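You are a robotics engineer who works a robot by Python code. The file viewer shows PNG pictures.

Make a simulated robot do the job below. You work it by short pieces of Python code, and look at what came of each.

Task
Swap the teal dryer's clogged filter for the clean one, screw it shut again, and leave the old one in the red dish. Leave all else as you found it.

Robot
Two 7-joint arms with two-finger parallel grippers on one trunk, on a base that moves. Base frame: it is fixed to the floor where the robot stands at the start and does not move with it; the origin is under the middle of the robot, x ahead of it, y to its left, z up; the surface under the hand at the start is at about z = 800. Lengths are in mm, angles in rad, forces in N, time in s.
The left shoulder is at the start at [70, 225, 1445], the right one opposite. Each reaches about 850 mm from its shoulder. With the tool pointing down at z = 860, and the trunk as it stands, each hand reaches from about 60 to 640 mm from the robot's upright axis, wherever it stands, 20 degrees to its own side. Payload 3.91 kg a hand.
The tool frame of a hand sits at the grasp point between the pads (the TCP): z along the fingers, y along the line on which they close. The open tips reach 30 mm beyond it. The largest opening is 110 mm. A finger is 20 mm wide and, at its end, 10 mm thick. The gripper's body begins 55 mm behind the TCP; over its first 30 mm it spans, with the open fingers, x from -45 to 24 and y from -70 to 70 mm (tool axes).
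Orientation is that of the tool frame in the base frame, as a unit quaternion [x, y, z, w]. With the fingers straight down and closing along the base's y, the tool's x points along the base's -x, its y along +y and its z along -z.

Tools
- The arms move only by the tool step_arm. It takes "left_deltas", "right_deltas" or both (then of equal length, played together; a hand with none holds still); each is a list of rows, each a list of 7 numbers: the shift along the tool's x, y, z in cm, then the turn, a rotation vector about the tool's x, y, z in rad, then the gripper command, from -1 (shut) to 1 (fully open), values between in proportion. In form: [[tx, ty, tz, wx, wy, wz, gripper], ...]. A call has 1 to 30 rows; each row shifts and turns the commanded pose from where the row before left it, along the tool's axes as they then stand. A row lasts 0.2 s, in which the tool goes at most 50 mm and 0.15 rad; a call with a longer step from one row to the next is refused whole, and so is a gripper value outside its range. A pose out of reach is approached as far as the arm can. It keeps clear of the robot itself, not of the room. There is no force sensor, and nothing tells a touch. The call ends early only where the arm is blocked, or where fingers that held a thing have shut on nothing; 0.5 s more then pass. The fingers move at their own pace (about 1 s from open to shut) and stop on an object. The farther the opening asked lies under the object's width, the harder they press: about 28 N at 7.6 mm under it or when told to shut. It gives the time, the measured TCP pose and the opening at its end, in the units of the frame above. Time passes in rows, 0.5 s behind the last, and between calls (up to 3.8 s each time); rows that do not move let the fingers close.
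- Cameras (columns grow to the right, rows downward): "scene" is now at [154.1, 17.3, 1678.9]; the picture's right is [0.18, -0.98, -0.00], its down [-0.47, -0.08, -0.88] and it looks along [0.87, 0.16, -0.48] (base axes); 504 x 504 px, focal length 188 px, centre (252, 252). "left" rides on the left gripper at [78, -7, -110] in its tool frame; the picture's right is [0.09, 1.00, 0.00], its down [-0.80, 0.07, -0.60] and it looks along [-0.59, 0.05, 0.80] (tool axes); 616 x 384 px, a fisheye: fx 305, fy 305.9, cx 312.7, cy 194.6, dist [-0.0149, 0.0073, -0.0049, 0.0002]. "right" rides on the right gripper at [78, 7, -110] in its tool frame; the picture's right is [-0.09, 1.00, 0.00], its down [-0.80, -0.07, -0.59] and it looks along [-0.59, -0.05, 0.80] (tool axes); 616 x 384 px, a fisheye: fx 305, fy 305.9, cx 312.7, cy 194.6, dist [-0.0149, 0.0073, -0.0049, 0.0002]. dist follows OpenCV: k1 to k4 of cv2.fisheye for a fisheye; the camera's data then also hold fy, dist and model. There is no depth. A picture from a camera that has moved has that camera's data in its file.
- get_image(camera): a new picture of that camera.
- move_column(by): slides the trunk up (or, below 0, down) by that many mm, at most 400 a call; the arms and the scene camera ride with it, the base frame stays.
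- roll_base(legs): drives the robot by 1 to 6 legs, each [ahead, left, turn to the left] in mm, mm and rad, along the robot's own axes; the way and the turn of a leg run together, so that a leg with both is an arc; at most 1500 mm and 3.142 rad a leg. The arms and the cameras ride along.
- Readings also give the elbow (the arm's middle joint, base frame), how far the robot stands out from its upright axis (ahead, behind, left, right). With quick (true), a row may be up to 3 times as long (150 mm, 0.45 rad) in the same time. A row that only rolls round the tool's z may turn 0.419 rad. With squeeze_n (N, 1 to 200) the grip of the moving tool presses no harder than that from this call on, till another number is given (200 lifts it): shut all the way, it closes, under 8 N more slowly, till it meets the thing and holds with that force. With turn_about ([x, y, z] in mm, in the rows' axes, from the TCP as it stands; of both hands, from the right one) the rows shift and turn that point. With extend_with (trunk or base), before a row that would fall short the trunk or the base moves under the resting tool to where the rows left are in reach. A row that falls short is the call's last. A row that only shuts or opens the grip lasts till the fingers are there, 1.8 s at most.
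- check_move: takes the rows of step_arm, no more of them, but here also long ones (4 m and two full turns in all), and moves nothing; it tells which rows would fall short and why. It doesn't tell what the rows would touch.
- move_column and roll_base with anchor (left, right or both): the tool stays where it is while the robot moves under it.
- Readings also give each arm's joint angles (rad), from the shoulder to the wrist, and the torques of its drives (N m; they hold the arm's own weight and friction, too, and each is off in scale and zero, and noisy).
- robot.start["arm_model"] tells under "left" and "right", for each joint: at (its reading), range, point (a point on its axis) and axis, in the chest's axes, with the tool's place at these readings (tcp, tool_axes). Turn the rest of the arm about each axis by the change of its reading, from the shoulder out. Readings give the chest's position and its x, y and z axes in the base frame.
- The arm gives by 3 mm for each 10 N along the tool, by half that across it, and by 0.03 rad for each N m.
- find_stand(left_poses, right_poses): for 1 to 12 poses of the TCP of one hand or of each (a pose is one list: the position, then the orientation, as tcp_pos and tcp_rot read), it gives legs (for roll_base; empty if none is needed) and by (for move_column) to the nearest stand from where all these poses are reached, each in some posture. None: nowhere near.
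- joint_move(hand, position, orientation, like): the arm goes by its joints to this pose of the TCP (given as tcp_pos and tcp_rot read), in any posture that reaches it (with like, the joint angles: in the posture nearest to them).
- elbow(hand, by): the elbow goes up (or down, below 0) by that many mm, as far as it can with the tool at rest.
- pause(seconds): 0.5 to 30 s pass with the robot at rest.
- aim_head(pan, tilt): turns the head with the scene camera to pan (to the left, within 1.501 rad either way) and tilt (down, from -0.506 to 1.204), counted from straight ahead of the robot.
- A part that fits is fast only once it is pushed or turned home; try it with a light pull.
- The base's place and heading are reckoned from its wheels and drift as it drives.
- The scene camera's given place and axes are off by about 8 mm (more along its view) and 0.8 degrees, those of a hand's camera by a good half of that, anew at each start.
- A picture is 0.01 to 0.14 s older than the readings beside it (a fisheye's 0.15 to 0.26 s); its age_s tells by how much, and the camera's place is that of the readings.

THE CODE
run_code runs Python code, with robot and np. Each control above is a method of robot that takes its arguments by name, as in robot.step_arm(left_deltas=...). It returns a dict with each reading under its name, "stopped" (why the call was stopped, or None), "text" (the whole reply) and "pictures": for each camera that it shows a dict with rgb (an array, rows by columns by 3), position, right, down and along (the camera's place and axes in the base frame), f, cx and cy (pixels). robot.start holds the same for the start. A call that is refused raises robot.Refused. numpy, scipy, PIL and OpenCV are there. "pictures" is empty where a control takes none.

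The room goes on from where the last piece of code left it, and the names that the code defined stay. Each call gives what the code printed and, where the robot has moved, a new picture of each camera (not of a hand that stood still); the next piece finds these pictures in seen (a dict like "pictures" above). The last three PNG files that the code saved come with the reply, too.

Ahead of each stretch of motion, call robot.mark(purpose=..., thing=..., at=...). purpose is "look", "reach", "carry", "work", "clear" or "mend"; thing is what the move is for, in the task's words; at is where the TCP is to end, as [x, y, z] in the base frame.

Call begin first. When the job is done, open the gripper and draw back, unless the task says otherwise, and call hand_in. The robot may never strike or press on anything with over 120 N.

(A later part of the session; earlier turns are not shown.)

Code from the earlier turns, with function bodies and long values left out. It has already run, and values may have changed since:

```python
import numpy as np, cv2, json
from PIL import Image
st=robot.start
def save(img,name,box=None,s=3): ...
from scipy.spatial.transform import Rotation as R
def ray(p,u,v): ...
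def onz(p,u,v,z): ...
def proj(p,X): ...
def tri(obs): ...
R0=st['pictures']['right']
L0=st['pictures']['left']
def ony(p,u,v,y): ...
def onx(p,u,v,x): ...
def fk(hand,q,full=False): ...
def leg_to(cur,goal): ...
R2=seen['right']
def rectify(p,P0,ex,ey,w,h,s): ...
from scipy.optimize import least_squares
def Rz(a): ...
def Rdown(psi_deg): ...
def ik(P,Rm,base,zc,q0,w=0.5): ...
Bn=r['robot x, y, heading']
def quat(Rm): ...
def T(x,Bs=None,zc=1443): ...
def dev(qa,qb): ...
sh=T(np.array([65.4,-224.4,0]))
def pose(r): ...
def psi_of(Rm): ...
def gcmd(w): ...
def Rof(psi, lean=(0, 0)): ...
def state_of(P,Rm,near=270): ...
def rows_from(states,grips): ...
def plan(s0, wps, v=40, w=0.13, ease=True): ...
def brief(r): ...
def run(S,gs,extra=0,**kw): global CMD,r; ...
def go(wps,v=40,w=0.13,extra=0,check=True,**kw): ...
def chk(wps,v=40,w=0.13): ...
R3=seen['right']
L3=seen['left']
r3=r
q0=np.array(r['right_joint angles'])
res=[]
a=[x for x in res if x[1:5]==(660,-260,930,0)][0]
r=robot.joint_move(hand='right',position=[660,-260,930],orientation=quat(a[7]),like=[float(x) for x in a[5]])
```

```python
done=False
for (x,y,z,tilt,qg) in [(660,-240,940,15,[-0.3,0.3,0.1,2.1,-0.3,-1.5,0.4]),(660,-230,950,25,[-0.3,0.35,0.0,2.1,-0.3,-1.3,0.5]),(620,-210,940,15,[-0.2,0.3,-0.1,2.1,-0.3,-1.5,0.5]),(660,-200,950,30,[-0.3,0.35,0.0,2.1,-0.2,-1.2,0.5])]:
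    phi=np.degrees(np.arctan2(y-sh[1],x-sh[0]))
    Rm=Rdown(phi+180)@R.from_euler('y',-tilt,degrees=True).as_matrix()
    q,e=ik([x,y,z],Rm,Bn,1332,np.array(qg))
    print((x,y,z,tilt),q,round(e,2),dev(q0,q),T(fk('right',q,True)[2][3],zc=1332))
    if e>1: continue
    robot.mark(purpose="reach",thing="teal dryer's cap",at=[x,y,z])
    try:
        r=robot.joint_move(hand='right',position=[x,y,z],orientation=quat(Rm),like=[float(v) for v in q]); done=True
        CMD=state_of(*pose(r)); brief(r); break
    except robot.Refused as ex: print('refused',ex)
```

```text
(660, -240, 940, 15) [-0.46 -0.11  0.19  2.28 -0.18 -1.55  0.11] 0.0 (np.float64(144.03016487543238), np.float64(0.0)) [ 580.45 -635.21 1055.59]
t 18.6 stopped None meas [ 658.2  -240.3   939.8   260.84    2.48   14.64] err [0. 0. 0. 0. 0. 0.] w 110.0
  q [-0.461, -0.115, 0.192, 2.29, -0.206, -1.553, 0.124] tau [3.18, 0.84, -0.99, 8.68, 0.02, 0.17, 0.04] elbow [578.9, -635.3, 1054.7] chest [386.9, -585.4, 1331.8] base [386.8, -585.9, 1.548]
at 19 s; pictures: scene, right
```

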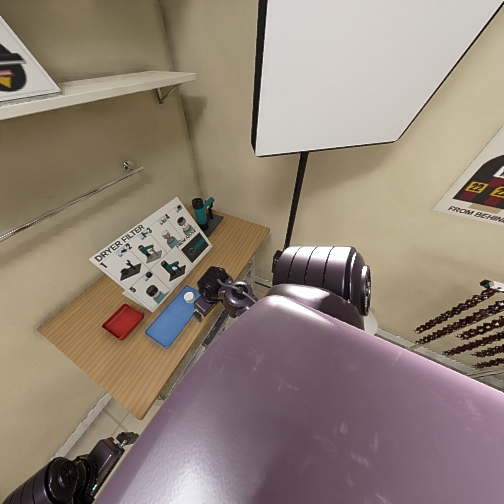

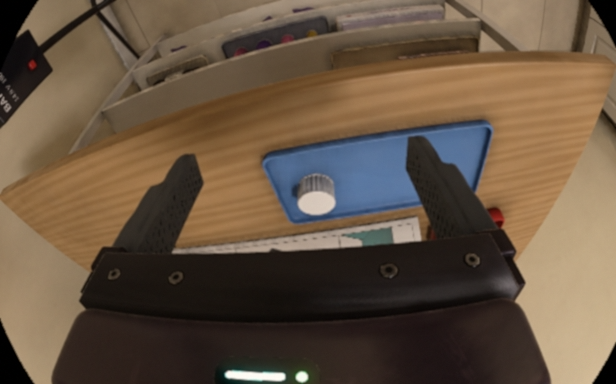

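```python
S4=seen['scene'];R4=seen['right'];r4=r
robot.mark(purpose="reach",thing="teal dryer's cap",at=[647,-69,940])
r=robot.roll_base(legs=[leg_to(r['robot x, y, heading'],[525,-487,np.radians(110)])])
CMD=state_of(*pose(r)); brief(r)
```

```text
t 20.7 stopped None meas [650.6  -66.   940.3  281.96  -3.1   14.79] err [0. 0. 0. 0. 0. 0.] w 110.0
  q [-0.459, -0.113, 0.19, 2.29, -0.206, -1.555, 0.126] tau [2.77, -0.04, -0.74, 8.7, -0.09, 0.32, -0.05] elbow [719.7, -464.3, 1056.2] chest [522.6, -486.7, 1332.6] base [523.0, -488.6, 1.918]
at 21 s; pictures: scene, right, left
```

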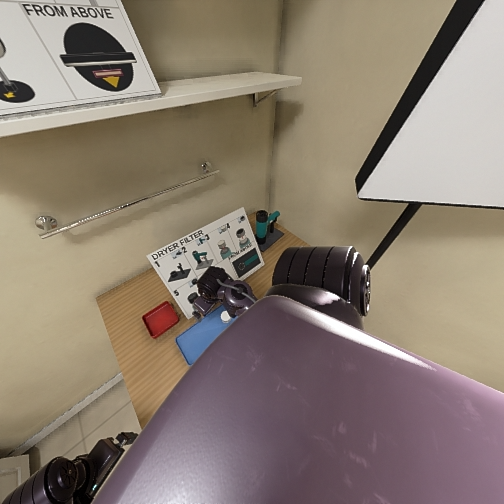

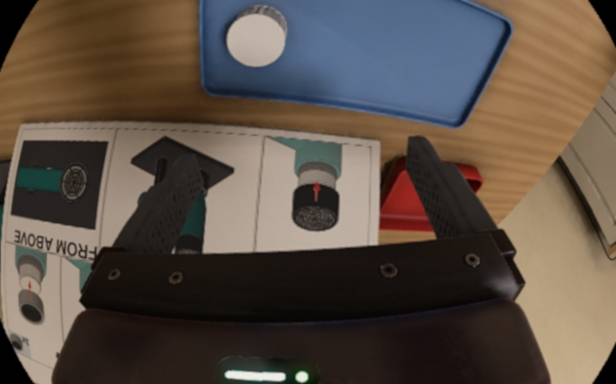

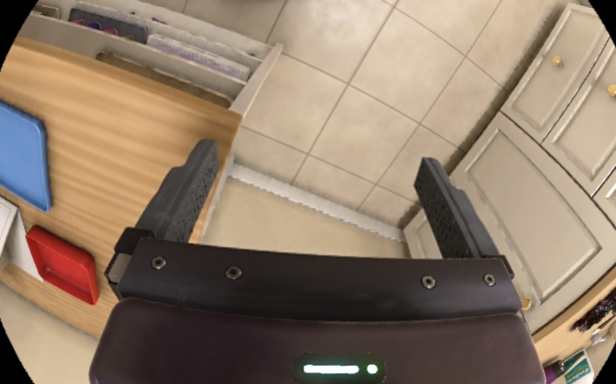

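```python
S5=seen['scene'];R5=seen['right'];L5=seen['left'];r5=r
save(S5['rgb'],'a.png',(220,195,300,275),12)
print('filter top',tri([(R2,235.5,66.5),(R3,228.5,187),(R4,316.5,203)]),onz(R5,256,40,825))
print('card',onz(R5,380,141,800),onz(R5,21,123.5,800))
ey=np.array([0,-135,-265.]);ey/=np.linalg.norm(ey)
Image.fromarray(rectify(R5,[560,150,1065],[1,0,0],ey,450,310,3)).save('b.png')
print('cap',onz(S5,261,212,990),onz(S4,198,201,990),'card tr',onz(S5,243.5,207,1065),onz(S4,178.5,197,1065))
def chkS(states):
    S=np.array([CMD]+[np.array(s,float) for s in states])
    print(robot.check_move(right_deltas=rows_from(S,[100]*len(states)))['text'])
pre=[(850,-100,960,240,8,12),(1000,-40,1040,225,14,14),(1070,100,1070,225,5,5),(1095,130,1050,225,0,0)]
chkS(pre+[(1095,130,990,225,0,0),(1095,130,990,300,0,0),(1095,130,990,390,0,0),(1095,130,990,225,0,0),(1095,130,990,70,0,0)])
chkS(pre+[(1095,130,1100,225,0,0)])
chkS(pre+[(1095,130,970,225,0,0)])
```

```text
filter top (array([691.16, -79.98, 827.75]), [0.4, 2.1, 1.8]) [691.65 -82.57 825.  ]
card [570.95  21.4  800.  ] [1004.66    8.97  800.  ]
cap [1089.2   126.51  990.  ] [1081.32  104.26  990.  ] card tr [ 986.84  130.97 1065.  ] [ 983.37  117.74 1065.  ]
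right hand would fall short: row 2, 3, 4, 5, 6, 7, 8, 9 (row 2: the arm would meet the robot's body; short by 181.0 mm and 0.279 rad; another posture of the arm reaches the last pose; with extend_with the robot looks for a place from which the rows are in reach)
right hand would fall short: row 2, 3, 4, 5 (row 2: the arm would meet the robot's body; short by 181.0 mm and 0.279 rad; another posture of the arm reaches the last pose; with extend_with the robot looks for a place from which the rows are in reach)
right hand would fall short: row 2, 3, 4, 5 (row 2: the arm would meet the robot's body; short by 181.0 mm and 0.279 rad; another posture of the arm reaches the last pose; with extend_with the robot looks for a place from which the rows are in reach)
at 21 s; pictures: scene, a.png, b.png
```

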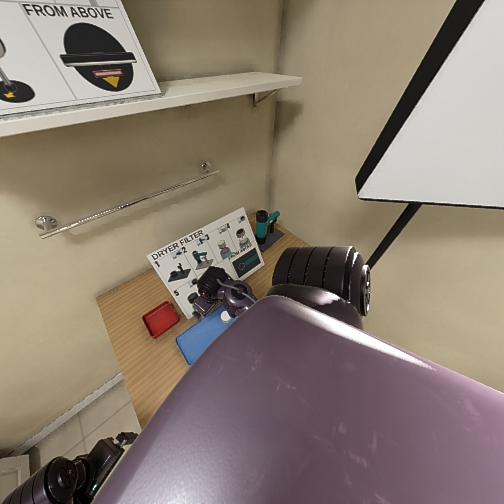

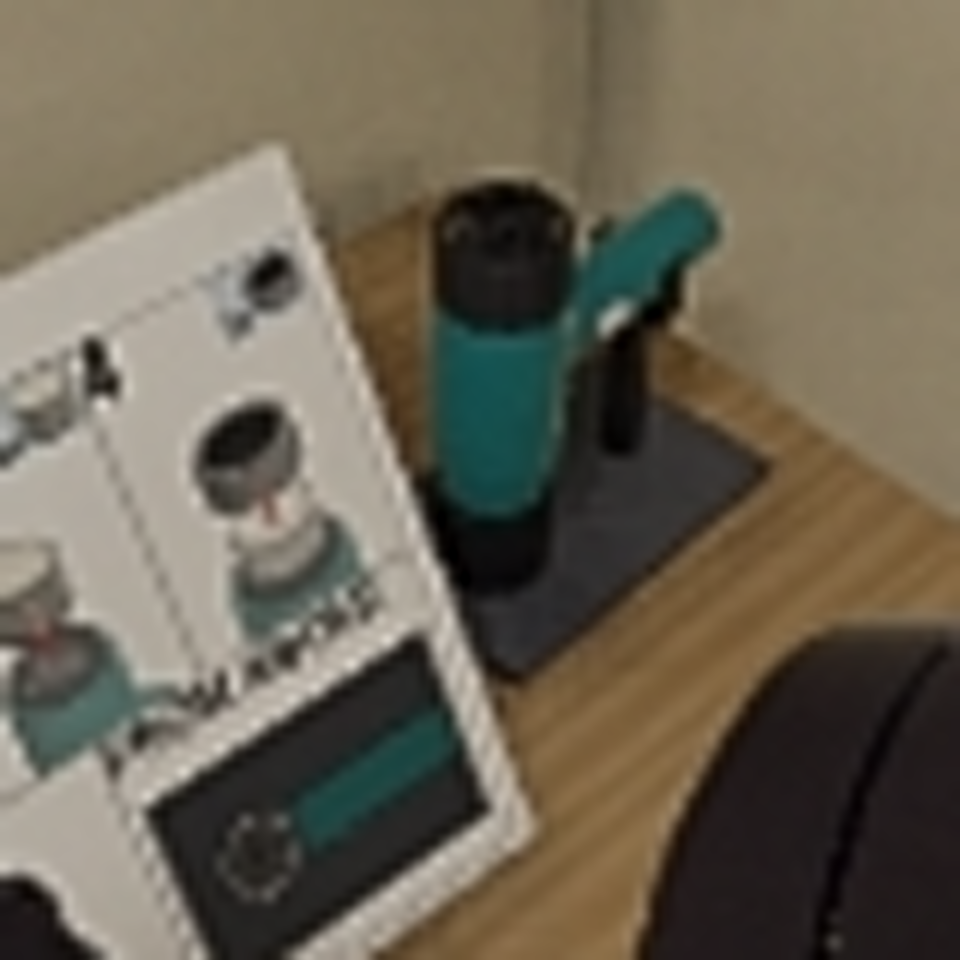

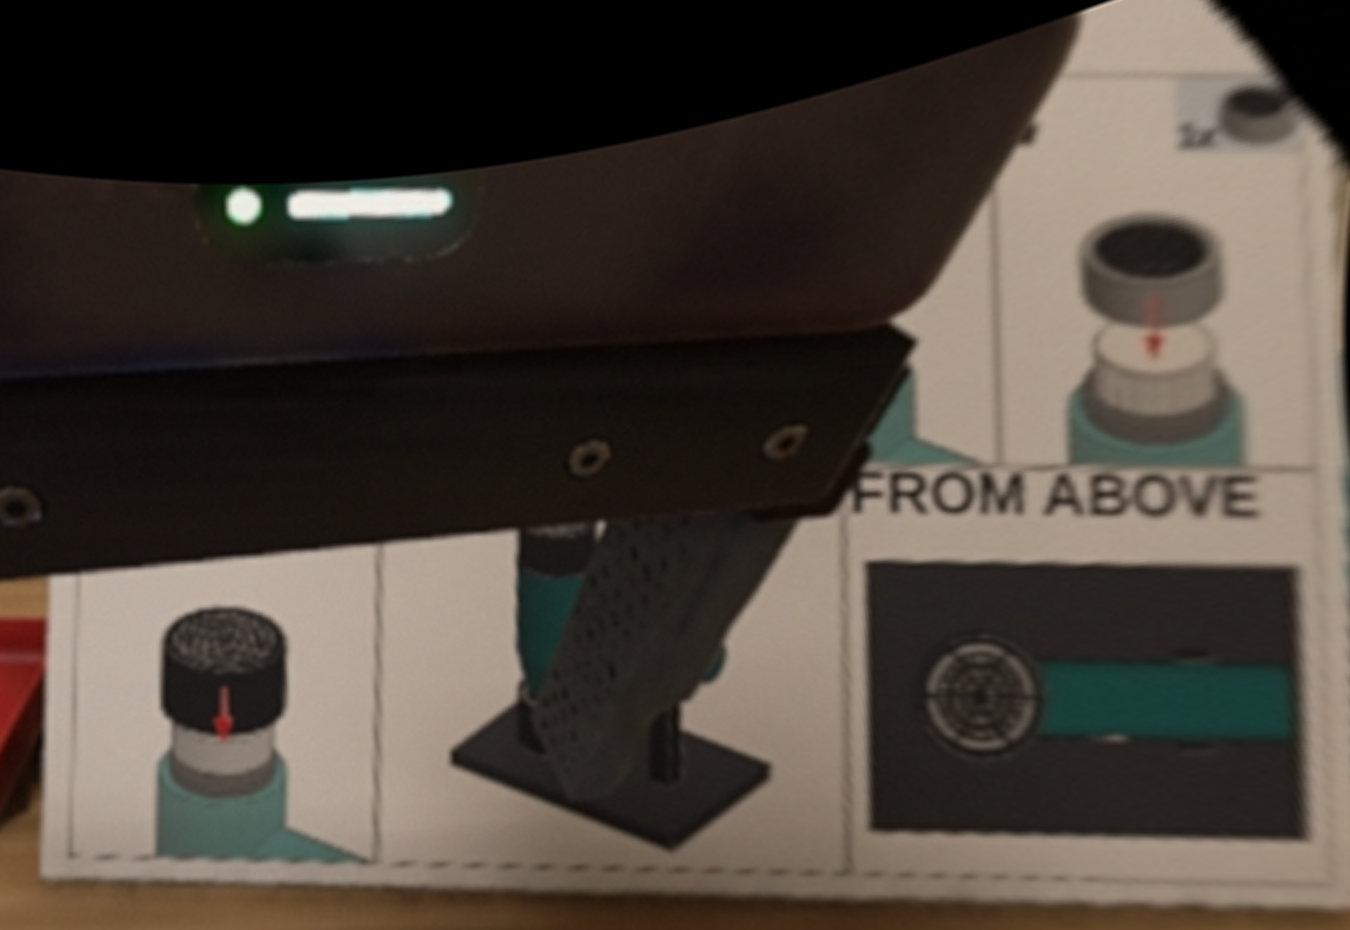

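```python
B=r['robot x, y, heading']
def chkW(wps,v=40,w=0.13,show=True):
    S,gs=plan(CMD,[tuple(x[:6])+(100,) for x in wps],v,w)
    while len(gs)>30:
        v*=1.2;w*=1.2;S,gs=plan(CMD,[tuple(x[:6])+(100,) for x in wps],v,w)
    t=robot.check_move(right_deltas=rows_from(S,gs))['text']
    import re
    m=re.search(r'\(row (\d+):(.*)',t)
    if m: print('  fails at',S[int(m.group(1))],m.group(2)[:110])
    else: print('  ',t)
tail=[(1070,100,1070,225,5,5),(1095,130,1050,225,0,0),(1095,130,990,225,0,0)]
for mid in ([(850,-100,960,240,8,12),(1000,-40,1040,225,14,14)],
            [(850,-50,950,245,16,10),(1020,-10,1030,225,20,8)],
            [(850,-50,950,245,25,10),(1020,-10,1030,225,25,8)],
            [(850,-50,950,280,16,10),(1020,-10,1030,280,20,8)],
            [(850,-30,950,245,10,14),(1020,0,1020,225,14,14)]):
    print(mid);chkW(mid+tail)
```

```text
[(850, -100, 960, 240, 8, 12), (1000, -40, 1040, 225, 14, 14)]
  fails at [893.89 -93.75 975.93 234.33  10.11  12.37]  the arm would meet the robot's body; short by 39.0 mm and 0.087 rad; another posture of the arm reaches the l
[(850, -50, 950, 245, 16, 10), (1020, -10, 1030, 225, 20, 8)]
  fails at [ 975.25  -28.3  1001.38  228.19   19.47    8.72]  the arm would meet the robot's body; short by 20.0 mm and 0.035 rad; another posture of the arm reaches the l
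[(850, -50, 950, 245, 25, 10), (1020, -10, 1030, 225, 25, 8)]
  fails at [1033.17    6.46 1041.25  225.     23.07    7.58]  the arm would meet the robot's body; short by 35.0 mm and 0.035 rad; another posture of the arm reaches the l
[(850, -50, 950, 280, 16, 10), (1020, -10, 1030, 280, 20, 8)]
  fails at [1043.35   30.15 1055.66  256.6    16.21    7.08]  the arm would meet the robot's body; short by 11.0 mm and 0.122 rad; another posture of the arm reaches the l
[(850, -30, 950, 245, 10, 14), (1020, 0, 1020, 225, 14, 14)]
  fails at [962.68 -15.06 986.64 229.59  13.17  14.  ]  the arm would meet the robot's body; short by 24.0 mm and 0.052 rad; another posture of the arm reaches the l
at 21 s; pictures: scene
```

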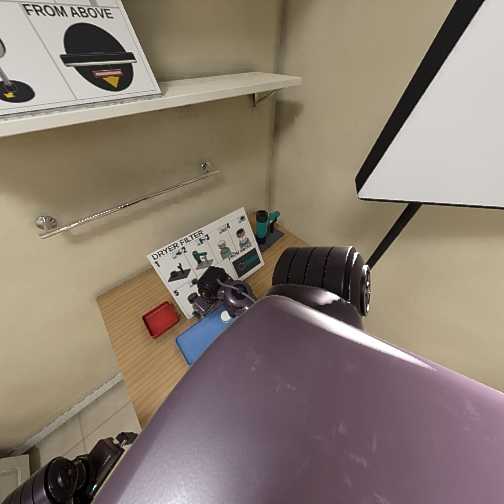

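```python
import re
def qof(s,q0=None,zc=1332):
    return ik(s[:3],Rof(s[3],s[4:6]),B,zc,np.array([0.3,0.4,0.5,1.2,-0.1,-1.6,0]) if q0 is None else q0)
for s in ([893.89,-93.75,975.93,234.33,10.11,12.37],[975.25,-28.3,1001.38,228.19,19.47,8.72],[1033.17,6.46,1041.25,225.,23.07,7.58],[1043.35,30.15,1055.66,256.6,16.21,7.08],[962.68,-15.06,986.64,229.59,13.17,14.]):
    print(qof(np.array(s)))
def probe(states,show=True):
    S=np.array([CMD]+[np.array(s,float) for s in states])
    t=robot.check_move(right_deltas=rows_from(S,[100]*len(states)))['text']
    m=re.search(r'\(row (\d+):(.*)',t)
    if m:
        i=int(m.group(1)); print('  fails at row',i,S[i],qof(S[i])[0],m.group(2)[:90])
    else: print('  ',t)
for psi in (282,310,340,372,420,250,220,190,140):
    print(psi); probe([(650,-66,940,psi,-3,15)]+[(650,-66,940,psi,-0.2*l,l) for l in range(13,-14,-2)])
```

```text
(array([-0.24, -0.24,  0.9 ,  2.29,  0.06, -1.68, -0.  ]), np.float64(0.0018636662149070827))
(array([-0.17,  0.14,  0.88,  2.03, -0.05, -1.74,  0.29]), np.float64(0.0013248525873179088))
(array([-0.06,  0.35,  0.91,  1.86, -0.06, -1.78,  0.3 ]), np.float64(0.0010776147301084014))
(array([ 0.1 ,  0.41,  0.94,  1.73, -0.02, -1.86, -0.37]), np.float64(0.0009164417946430845))
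(array([-0.05,  0.03,  0.95,  2.01,  0.03, -1.67,  0.09]), np.float64(0.0013565592881552143))
282
   every row is in reach
310
  fails at row 9 [650.  -66.  940.  310.    0.2  -1. ] [-0.25 -0.07  0.16  2.14 -0.08 -1.9  -0.45]  the arm would meet the robot's body; short by 0.0 mm and 0.07 rad; another posture of the
340
  fails at row 14 [650.  -66.  940.  340.    2.2 -11. ] [-0.19 -0.03  0.14  2.04 -0.   -2.01 -1.01]  joint 6 at its end (1 is at the shoulder); short by 2.0 mm and 0.07 rad; another posture 
372
  fails at row 14 [650.  -66.  940.  372.    2.2 -11. ] [-0.19 -0.03  0.14  2.04 -0.   -2.01 -1.57]  joint 6 at its end (1 is at the shoulder); short by 2.0 mm and 0.07 rad; another posture 
420
  fails at row 14 [650.  -66.  940.  420.    2.2 -11. ] [-0.19 -0.03  0.14  2.04 -0.   -2.01 -2.41]  joint 6 at its end (1 is at the shoulder); short by 3.0 mm and 0.07 rad; another posture 
250
  fails at row 14 [650.  -66.  940.  250.    2.2 -11. ] [-0.19 -0.03  0.14  2.04 -0.   -2.01  0.56]  joint 6 at its end (1 is at the shoulder); short by 0.0 mm and 0.087 rad; another posture
220
  fails at row 14 [650.  -66.  940.  220.    2.2 -11. ] [-0.19 -0.03  0.14  2.04 -0.   -2.01  1.08]  joint 6 at its end (1 is at the shoulder); short by 2.0 mm and 0.07 rad; another posture 
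190
  fails at row 14 [650.  -66.  940.  190.    2.2 -11. ] [-0.19 -0.03  0.14  2.04 -0.   -2.01  1.61]  joint 6 at its end (1 is at the shoulder); short by 2.0 mm and 0.07 rad; another posture 
140
  fails at row 14 [650.  -66.  940.  140.    2.2 -11. ] [-0.19 -0.03  0.14  2.04 -0.   -2.01  2.48]  joint 6 at its end (1 is at the shoulder); short by 1.0 mm and 0.07 rad; another posture
at 21 s; pictures: scene
```

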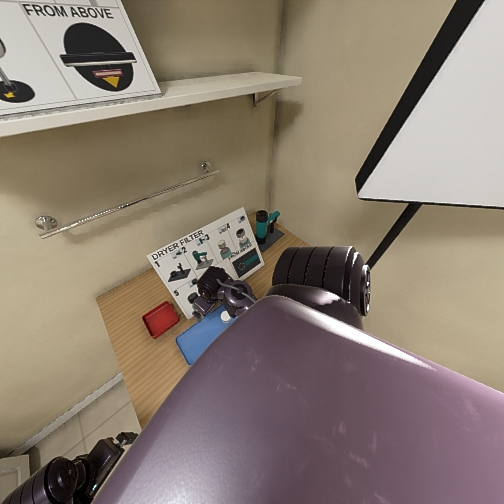

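```python
pre=[(850,-60,960,285,12,12),(1020,-10,1030,290,14,10),(1080,100,1055,290,4,4),(1095,130,1045,290,0,0)]
for z in (980,1000,1020,1045):
    print('z',z)
    probe(pre+[(1095,130,z,p,0,0) for p in range(290,180,-10)])
    probe(pre+[(1095,130,z,p,0,0) for p in range(290,450,10)])
probe(pre+[(1095,130,z,290,0,0) for z in range(1050,1200,20)])
probe(pre+[(1095,130,z,290,0,0) for z in range(1030,850,-20)])
probe(pre+[(1095+d,130+d,990,290,0,0) for d in range(0,100,10)])
```

```text
z 980
   every row is in reach
   every row is in reach
z 1000
   every row is in reach
   every row is in reach
z 1020
   every row is in reach
   every row is in reach
z 1045
   every row is in reach
   every row is in reach
  fails at row 11 [1095.  130. 1170.  290.    0.    0.] [ 0.84  0.89  0.61  0.87 -0.   -2.01 -1.03]  joint 6 at its end (1 is at the shoulder); short by 7.0 mm and 0.017 rad; another posture
  fails at row 13 [1095.  130.  870.  290.    0.    0.] [ 0.77  0.86  0.66  0.12 -0.   -1.19 -1.03]  the arm is stretched; short by 18.0 mm and 0.0 rad; the last pose is in reach with the tr
  fails at row 8 [1125.  160.  990.  290.    0.    0.] [ 1.03  0.96  0.46  0.12 -0.   -1.38 -1.03]  joint 4 at its end (1 is at the shoulder); short by 9.0 mm and 0.0 rad; no clear posture
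at 21 s; pictures: scene
```

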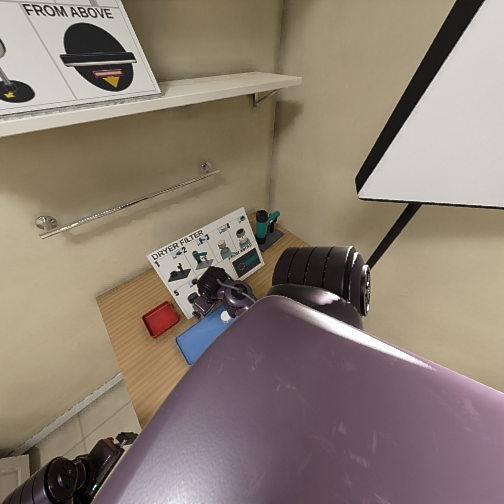

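```python
robot.mark(purpose="reach",thing="teal dryer's cap",at=[1060,55,1050])
wp=[(850,-60,965,282,12,12,84),(1010,-5,1030,282,13,10,84),(1060,55,1050,282,8,8,84)]
chkW(wp)
go(wp)
```

```text
every row is in reach
t 23.7 stopped None meas [1060.4    53.7  1048.8   282.      8.22    7.97] err [ 0.4  -1.3  -1.2  -0.    0.22 -0.03] w 84.1
  q [0.298, 0.44, 1.052, 1.546, -0.204, -1.874, -0.78] tau [8.26, 13.37, -0.67, 7.89, -0.15, 0.24, 0.02] elbow [814.9, -215.5, 1082.7] chest [524.3, -485.6, 1331.3] base [523.1, -488.6, 1.918]
   {"right joints allow a turn about the tool's z of": [0.175, -2.793]}
at 24 s; pictures: scene, right
```

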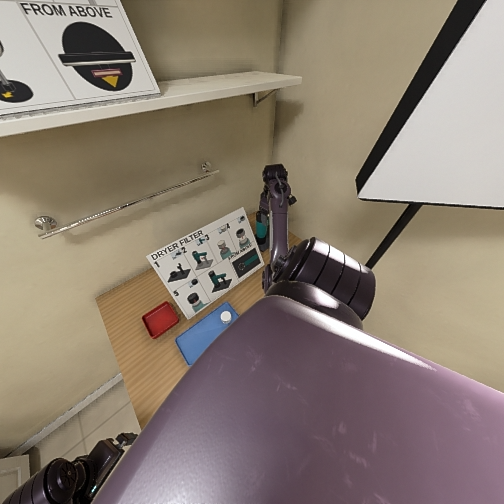

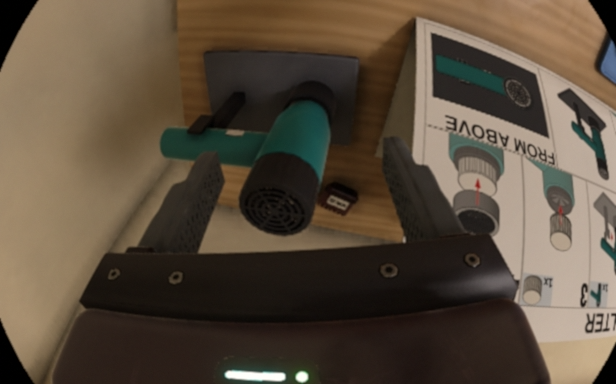

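```python
PICS={}
def snap(name,n=4,cam='right'):
    ims=[];
    for i in range(n):
        g=robot.get_image(camera=cam);p=dict(g['pictures'][cam]);ims.append(p['rgb'].astype(float))
    p['rgb']=np.mean(ims,0).round().astype(np.uint8); p['r']=g if 'right_tcp_pos' in g else r
    PICS[name]=p; return p
A=snap('A');print(A['r']['text'][:600]);print({k:v for k,v in A.items() if k not in('rgb','r')})
def gam(img,g=0.6): return (255*(img/255.)**g).astype(np.uint8)
def show(p,name,box,s,curves=(),g=0.6,grid=10):
    img=gam(p['rgb'],g)[box[1]:box[3],box[0]:box[2]]
    img=np.ascontiguousarray(cv2.resize(img,None,fx=s,fy=s,interpolation=cv2.INTER_CUBIC))
    if grid:
        for u in range(-(-box[0]//grid)*grid,box[2],grid):
            x=int((u-box[0]+.5)*s);cv2.line(img,(x,0),(x,8),(255,255,0),1);cv2.putText(img,str(u),(x-12,20),0,0.4,(255,255,0),1)
        for v in range(-(-box[1]//grid)*grid,box[3],grid):
            y=int((v-box[1]+.5)*s);cv2.line(img,(0,y),(8,y),(255,255,0),1);cv2.putText(img,str(v),(10,y+4),0,0.4,(255,255,0),1)
    for C in curves:
        uv=proj(p,C) if np.shape(C)[-1]==3 else np.array(C)
        for u,v in uv: cv2.circle(img,(int(round((u-box[0]+.5)*s-.5)),int(round((v-box[1]+.5)*s-.5))),1,(0,255,0),-1)
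    Image.fromarray(img).save(name)
def circ(c,rad,n=48): 
    a=np.linspace(0,2*np.pi,n,endpoint=False);return np.array(c,float)+rad*np.stack([np.cos(a),np.sin(a),0*a],1)
show(A,'a.png',(190,40,370,250),6)
print(tri([(A,273,211),(R2,20+190/4,90+605/4)]),tri([(A,273,211),(S5,261.5,213)]))
for z in(980,990,1000):print(onz(A,273,211,z),np.linalg.norm(onz(A,240,205,z)-onz(A,308,216,z)))
print('card',onz(A,416,17,800),onz(A,376,155,800),'plate',[onz(A,u,v,808) for u,v in[(205,52),(359,58),(352,145)]])
```

```text
clock: 23.7
left_tcp_pos: [253.4, -227.7, 886.1]
left_tcp_rot: [0.819, -0.574, 0.0, 0.001]
left_gripper_width: 110.1
left_joint angles: [-0.36, 0.005, -0.122, 2.073, -0.257, -1.721, 0.37]
left_joint torques: [3.66, -1.33, -0.29, 10.12, 0.0, -0.03, 0.08]
left_elbow: [316.2, -586.0, 1045.6]
right_tcp_pos: [1060.4, 53.7, 1048.8]
right_tcp_rot: [0.773, -0.626, 0.012, -0.099]
right_gripper_width: 84.1
right_joint angles: [0.298, 0.44, 1.052, 1.546, -0.204, -1.874, -0.78]
right_joint torques: [8.26, 13.37, -0.67, 7.89, -0.15, 0.24, 0.02]
right_elbow: [814.9, -215.5, 1082.7]
right joints allow a turn
{'position': array([1055.8,  -35.3, 1147.2]), 'right': array([-0.98, -0.11, -0.16]), 'down': array([-0.19,  0.71,  0.68]), 'along': array([ 0.04,  0.7 , -0.72]), 'f': 305.0, 'cx': 312.7, 'cy': 194.6, 'fy': 305.9, 'dist': array([-0.01,  0.01, -0.  ,  0.  ]), 'model': 'fisheye', 'age_s': 0.224}
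(array([1090.36,  131.29,  999.75]), [0.4, 0.4]) (array([1088.81,  126.17,  994.24]), [8.0, 8.0])
[1095.1   154.22  980.  ] 59.000601381981575
[1092.75  142.88  990.  ] 55.47185728018842
[1090.4   131.55 1000.  ] 51.94311317839527
card [992.32   8.79 800.  ] [995.42 203.5  800.  ] plate [array([1233.62,   86.18,  808.  ]), array([1045.3 ,   70.12,  808.  ]), array([1031.68,  189.89,  808.  ])]
at 24 s; pictures: a.png
```

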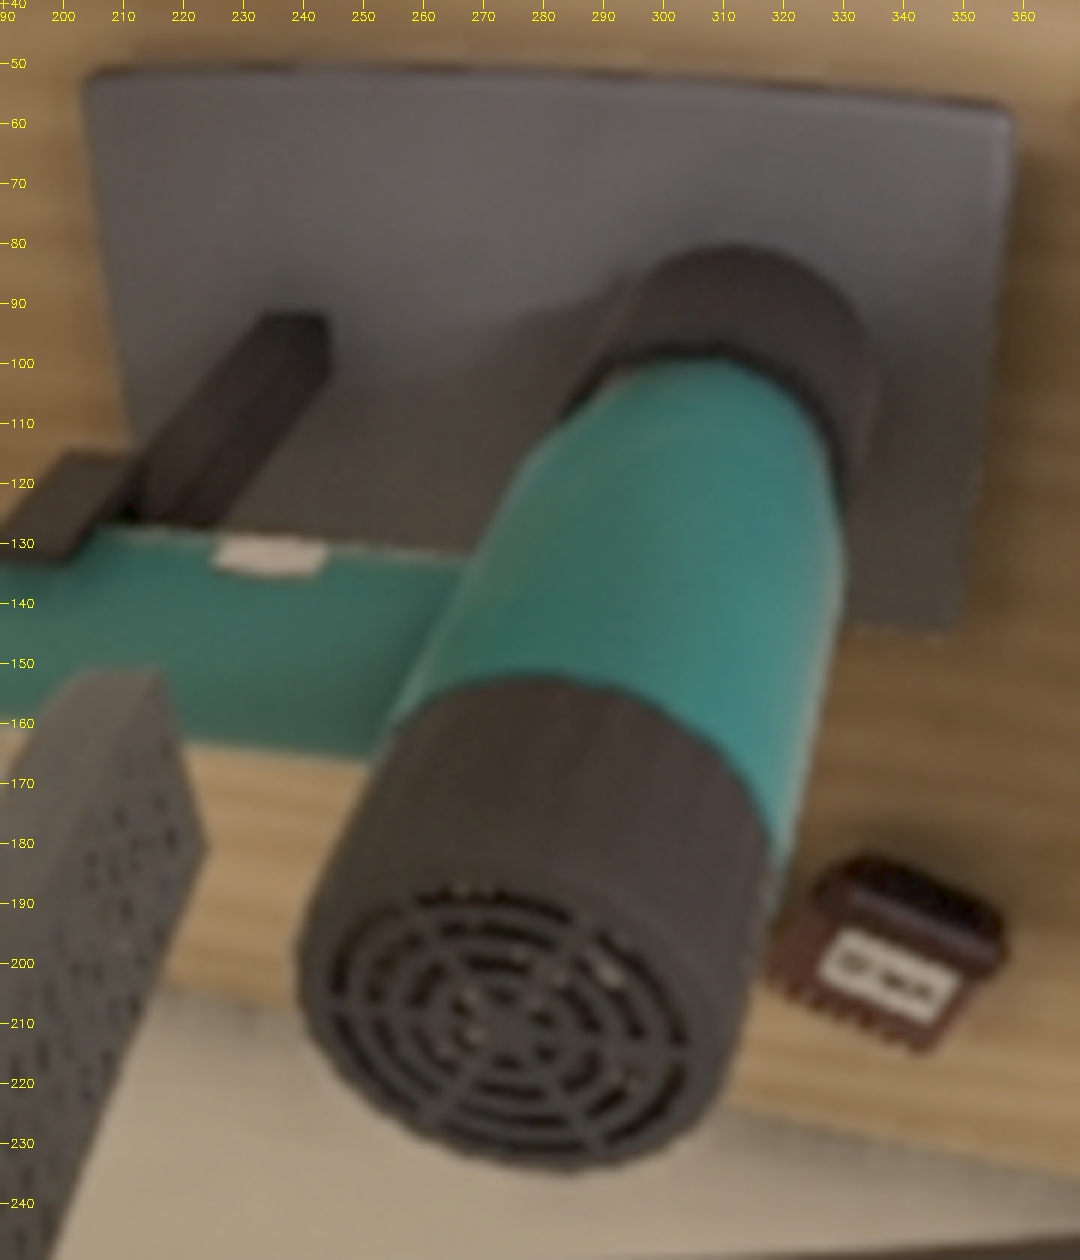

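```python
robot.mark(purpose="reach",thing="teal dryer's cap",at=[1089,131,1045])
wp=[(1089,131,1045,262,0,0,84)]
chkW(wp)
go(wp)
Bp=snap('B')
def tool2base(p,X):
    P,Rm=pose(p['r']); return P+np.atleast_2d(X)@Rm.T
def fingerlines(w):
    L=[]
    for sy in(-1,1):
        for x in(-10,10): L+= [[x,sy*w/2,z] for z in np.arange(-30,30.1,2)]
        L+=[[x,sy*w/2,30] for x in np.arange(-10,10.1,1)]
        L+=[[10,sy*(w/2+t),30] for t in np.arange(0,10.1,1)]
    return np.array(L)
show(Bp,'a.png',(130,90,490,270),4,[tool2base(Bp,fingerlines(84.1)),circ([1089,131,1000],26)],grid=20)
```

```text
every row is in reach
t 25.5 stopped None meas [1090.    130.8  1045.2   262.13    0.08   -0.09] err [ 1.   -0.2   0.2   0.13  0.08 -0.09] w 84.1
  q [0.611, 0.759, 0.749, 0.881, 0.091, -1.815, -0.611] tau [11.25, 14.53, -0.29, 8.51, -0.1, 0.04, -0.06] elbow [870.2, -150.8, 1167.8] chest [524.5, -485.3, 1331.3] base [523.1, -488.6, 1.918]
   {"right joints allow a turn about the tool's z of": [0.0, -3.491]}
at 26 s; pictures: scene, right, a.png
```

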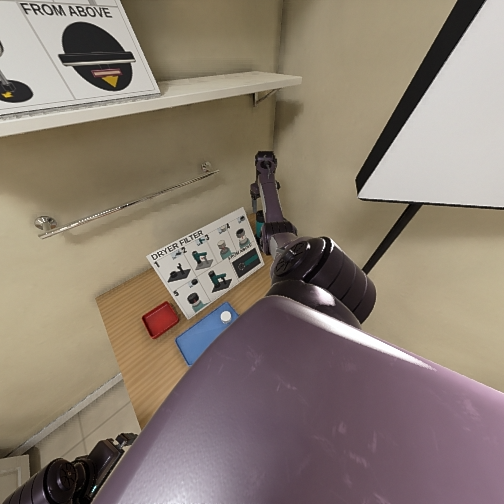

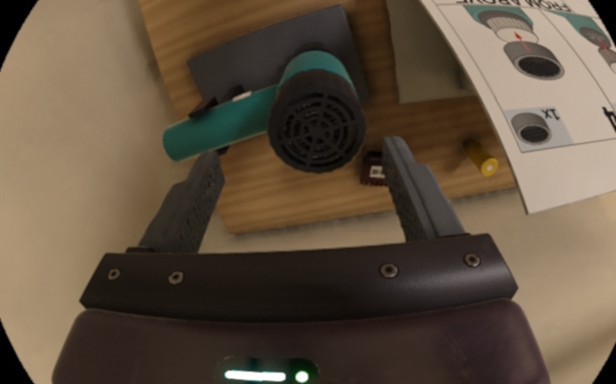

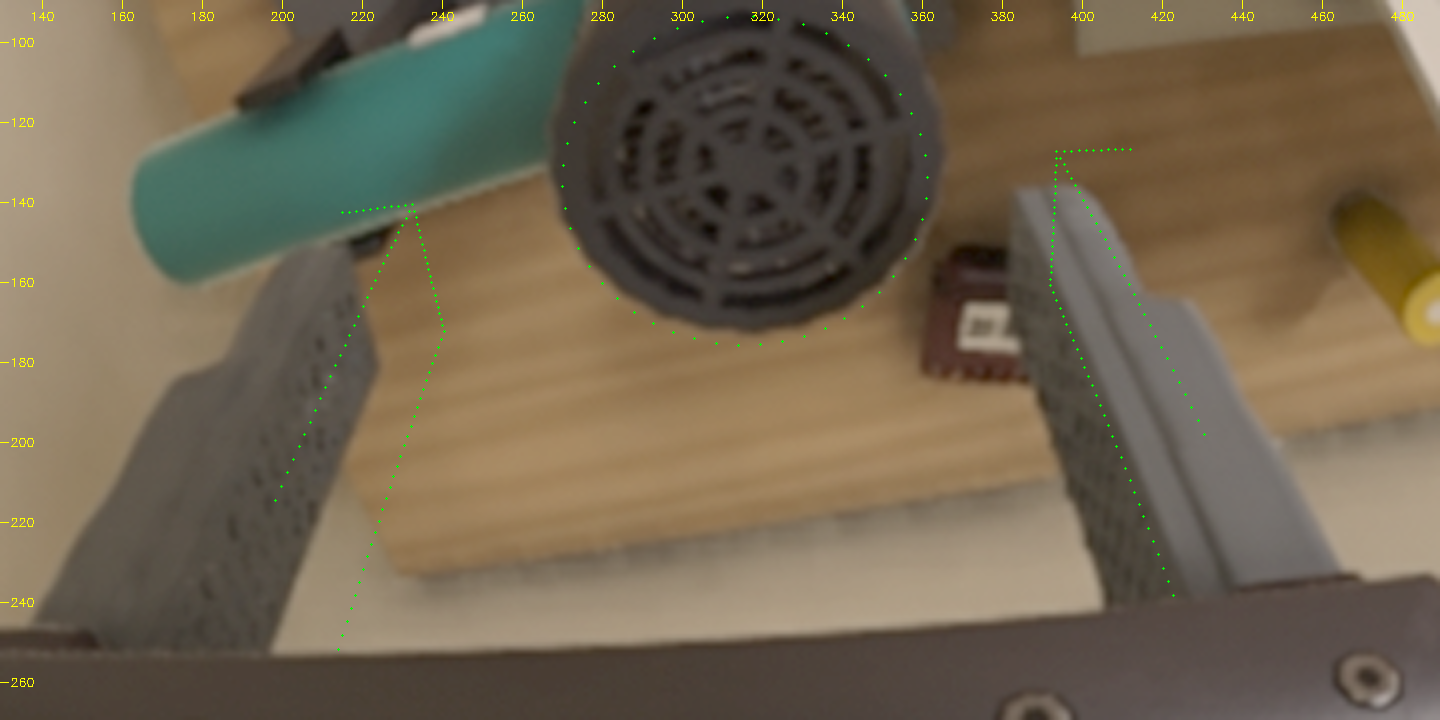

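```python
R0['r']=st;R3['r']=r3;R4['r']=r4;R5['r']=r5
show(Bp,'a.png',(370,125,480,250),9,g=0.5)
show(Bp,'b.png',(130,140,240,265),9,g=0.5)
show(R0,'c.png',(395,125,505,250),9,g=0.6)
```

```text
at 26 s; pictures: a.png, b.png, c.png
```

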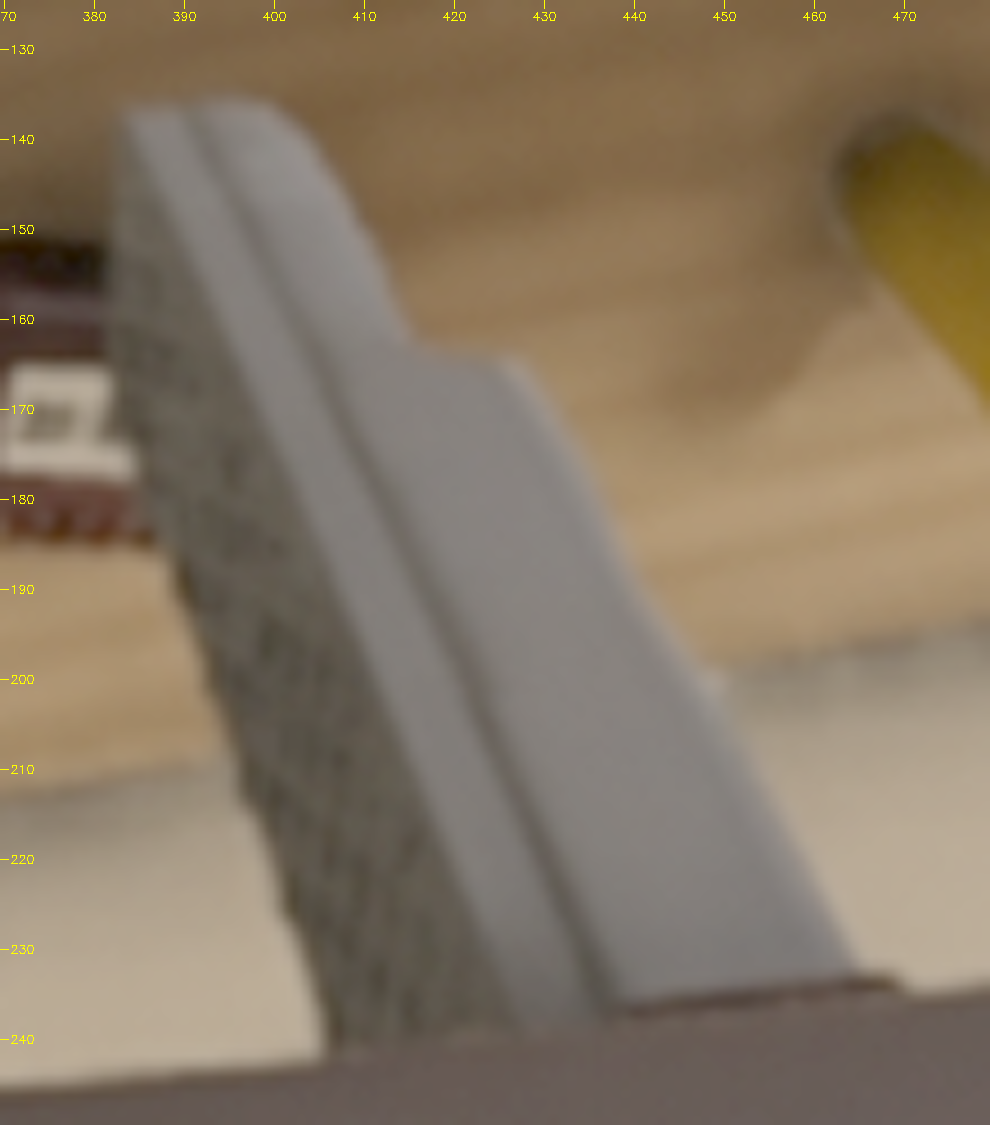

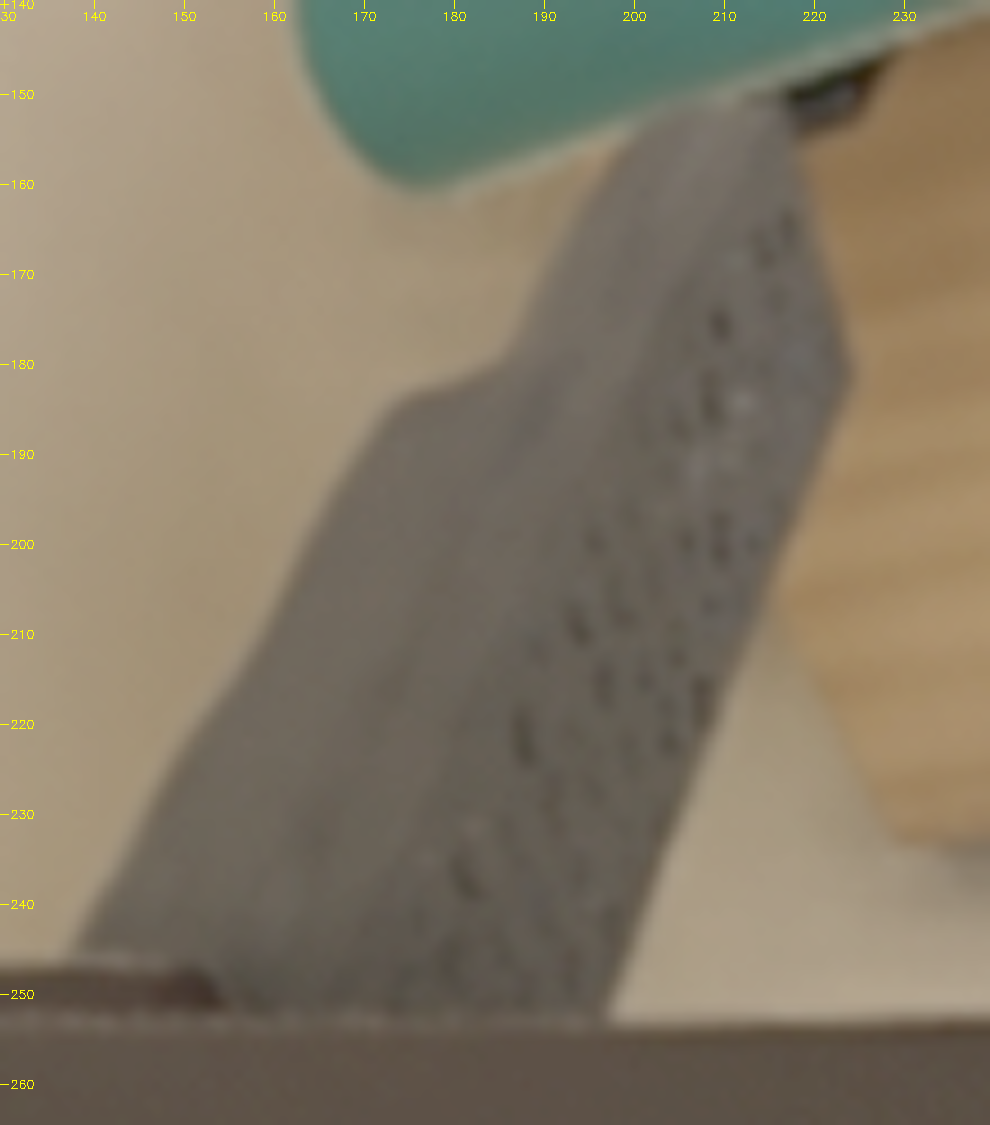

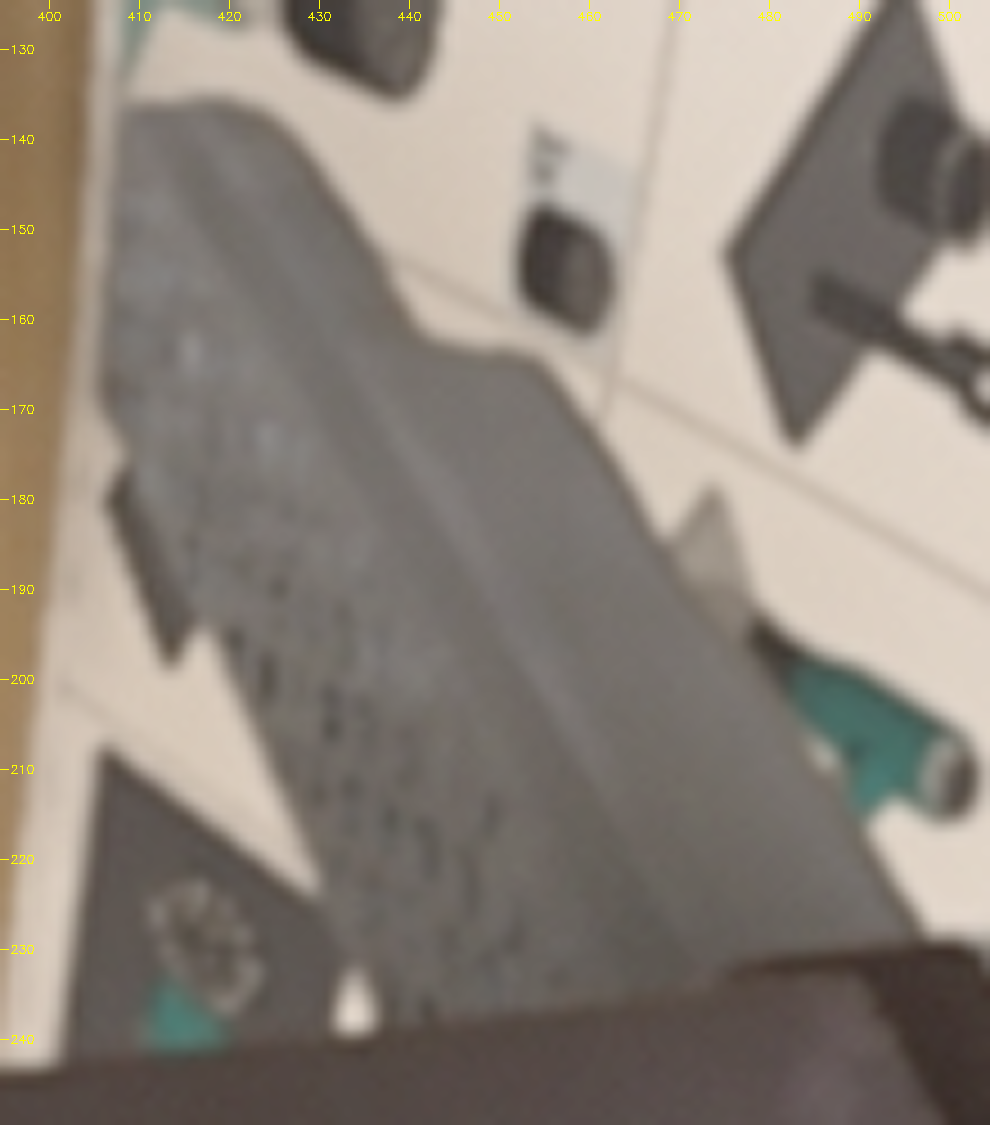

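```python
def camR(p): return np.stack([p['right'],p['down'],p['along']],1)
ts=[];Rs=[]
for p in (R0,R3,R4,R5,A,Bp):
    P,Rm=pose(p['r']);ts.append(Rm.T@(p['position']-P));Rs.append(Rm.T@camR(p))
t_nom=np.mean(ts,0);R_nom=R.from_matrix(np.array(Rs)).mean().as_matrix()
np.set_printoptions(precision=3,suppress=True)
print(np.array(ts),R_nom)
def toolcam(d):
    Rc=R.from_rotvec(np.radians(d[3:6])).as_matrix()@R_nom
    c={k:R0[k] for k in('f','fy','cx','cy','dist','model')}
    c.update(position=t_nom+d[:3],right=Rc[:,0],down=Rc[:,1],along=Rc[:,2]);return c
def toolpose(p):
    Rm=R.from_matrix(camR(p)).as_matrix()@R_nom.T; return p['position']-Rm@t_nom,Rm
def cal(p,d=None,dp=None):
    d=DCAL if d is None else d
    P,Rm=toolpose(p)
    if dp is not None: P=P+dp[:3];Rm=R.from_rotvec(np.radians(dp[3:6])).as_matrix()@Rm
    c=toolcam(d);q=dict(p)
    q.update(position=P+Rm@c['position'],right=Rm@c['right'],down=Rm@c['down'],along=Rm@c['along']);return q
FC=[(84.1,1,1,382.8,136.3),(84.1,1,-1,381.3,166.5),(84.1,-1,1,216.5,150.6),(84.1,-1,-1,224.7,180.8),(110,1,1,407.6,135.8),(110,1,-1,405.1,167.3)]
FE=[(84.1,1,1,426.5,237.8),(84.1,1,1,403.4,180.1),(84.1,1,-1,405.9,241.7),(84.1,1,-1,394.2,206.7),(84.1,-1,-1,196.9,252.8),(84.1,-1,-1,209.5,217.3),(110,1,-1,430.1,222.3)]
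def fres(d,g):
    c=toolcam(d);out=[]
    for w,sy,sx,u,v in FC: out+=list(proj(c,[sx*(10+g[0]),sy*(w/2+g[1]),30+g[2]])[0]-[u,v])
    for w,sy,sx,u,v in FE:
        o,dd=ray(c,u,v);n=np.cross(dd,[0,0,1.]);n/=np.linalg.norm(n)
        out.append(2.5*n@(np.array([sx*(10+g[0]),sy*(w/2+g[1]),0])-o))
    return np.array(out)
s=least_squares(lambda x:np.r_[fres(x[:6],x[6:])/0.5,x[:3]/4,x[3:6]/0.5,x[6:]/0.4],np.zeros(9))
print(s.x,fres(s.x[:6],s.x[6:]),np.sqrt(np.diag(np.linalg.inv(s.jac.T@s.jac))))
DCAL=s.x[:6]
show(Bp,'a.png',(255,55,380,180),8,g=0.5)
print(tri([(cal(A),275.3,211),(cal(Bp),316.7,132.3)]))
print('plate',tri([(cal(A),203,51.5),(cal(Bp),187,61)]),tri([(cal(A),358.5,57.5),(cal(Bp),342,5)]))
print('label',tri([(cal(A),337.5,202),(cal(Bp),380,172)]))
```

```text
[[  77.8      7.943 -110.769]
 [  74.542    6.087 -108.261]
 [  75.78     6.386 -108.86 ]
 [  76.49     4.97  -109.436]
 [  75.033    5.349 -109.39 ]
 [  75.199    6.02  -111.411]] [[-0.088 -0.801 -0.592]
 [ 0.996 -0.071 -0.053]
 [ 0.    -0.595  0.804]]
[-0.467  6.365  4.717 -0.309  0.243 -0.206 -0.675  0.232 -0.047] [-0.207 -0.002  0.131  1.809 -0.281 -0.406 -0.184 -0.542 -0.154 -0.613
 -0.202 -0.432 -0.382 -0.933  0.585  0.835 -0.012  0.43   0.198] [0.799 0.543 1.151 0.153 0.277 0.17  0.115 0.325 0.398]
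(array([1081.088,  129.037,  994.375]), [0.6, 0.6])
plate (array([1224.425,   82.178,  806.926]), [1.5, 1.5]) (array([1037.172,   67.622,  802.574]), [1.6, 1.6])
label (array([1025.949,  282.519,  815.318]), [0.2, 0.2])
at 26 s; pictures: a.png
```

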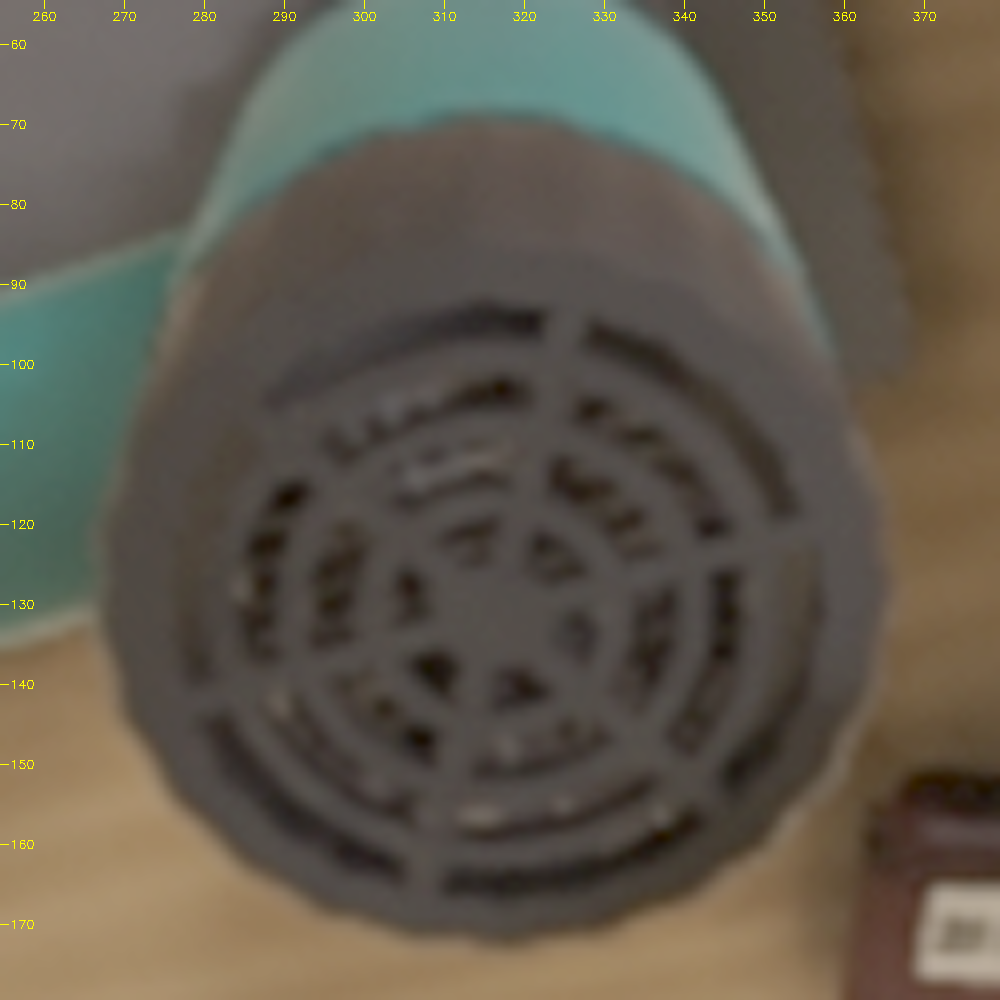

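```python
for p,rr in ((L0,st),(L3,r3),(L5,r5)):
    P=np.array(rr['left_tcp_pos']);Rm=R.from_quat(rr['left_tcp_rot']).as_matrix();print('left',Rm.T@(p['position']-P))
for p in (R0,R3,R4,R5,A,Bp):
    P,Rm=pose(p['r']);print(np.degrees(R.from_matrix(Rm.T@camR(p)@R_nom.T).as_rotvec()))
toolpose_cam=toolpose
def toolpose_tcp(p): return pose(p['r'])
for tp in (toolpose_cam,toolpose_tcp):
    toolpose=tp
    print(tp.__name__)
    X,e=tri([(cal(A),275.3,211),(cal(Bp),316.5,131.7)]);print(X,e)
    print('plate',tri([(cal(A),203,51.5),(cal(Bp),187,61)]),tri([(cal(A),358.5,57.5),(cal(Bp),342,5)]))
    print('label',tri([(cal(A),337.5,202),(cal(Bp),380,172)]))
    print('arrow4',tri([(cal(A),478,183),(cal(Bp),518,37),(cal(R5),30,285)]))
    print('card br',tri([(cal(A),416,17),(cal(R5),21,123.5)]))
    print('card corner',[onx(cal(Bp),528,213,x) for x in (980,985,990)])
show(cal(A),'a.png',(220,130,340,250),8,[circ(X,26.5),circ(X-[0,0,35],27)])
show(cal(Bp),'b.png',(255,55,380,180),8,[circ(X,26.5),circ(X-[0,0,35],27)])
```

```text
left [  77.016   -6.8   -108.046]
left [  76.538   -6.561 -109.   ]
left [  78.774   -6.329 -110.005]
[0.062 0.007 0.027]
[-0.057 -0.138 -0.125]
[-0.021 -0.104  0.082]
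[ 0.11   0.16  -0.025]
[-0.054  0.055 -0.049]
[-0.039  0.019  0.091]
toolpose
[1081.022  128.415  994.922] [0.6, 0.6]
plate (array([1224.425,   82.178,  806.926]), [1.5, 1.5]) (array([1037.172,   67.622,  802.574]), [1.6, 1.6])
label (array([1025.949,  282.519,  815.318]), [0.2, 0.2])
arrow4 (array([928.142,  93.827, 958.113]), [1.2, 2.3, 1.2])
card br (array([986.574,   5.18 , 800.253]), [0.6, 0.6])
card corner [array([ 980.   ,  161.657, 1056.875]), array([ 985.   ,  155.761, 1062.317]), array([ 990.   ,  149.865, 1067.76 ])]
toolpose_tcp
[1080.505  126.586  996.15 ] [0.5, 0.5]
plate (array([1224.112,   81.757,  806.684]), [1.7, 1.7]) (array([1037.115,   67.063,  802.747]), [1.3, 1.3])
label (array([1026.282,  277.585,  820.238]), [0.0, 0.0])
arrow4 (array([927.602,  93.697, 957.697]), [1.0, 0.9, 0.1])
card br (array([985.721,   5.623, 799.666]), [0.3, 0.3])
card corner [array([ 980.   ,  160.611, 1055.415]), array([ 985.   ,  154.728, 1060.854]), array([ 990.   ,  148.845, 1066.293])]
at 26 s; pictures: a.png, b.png
```

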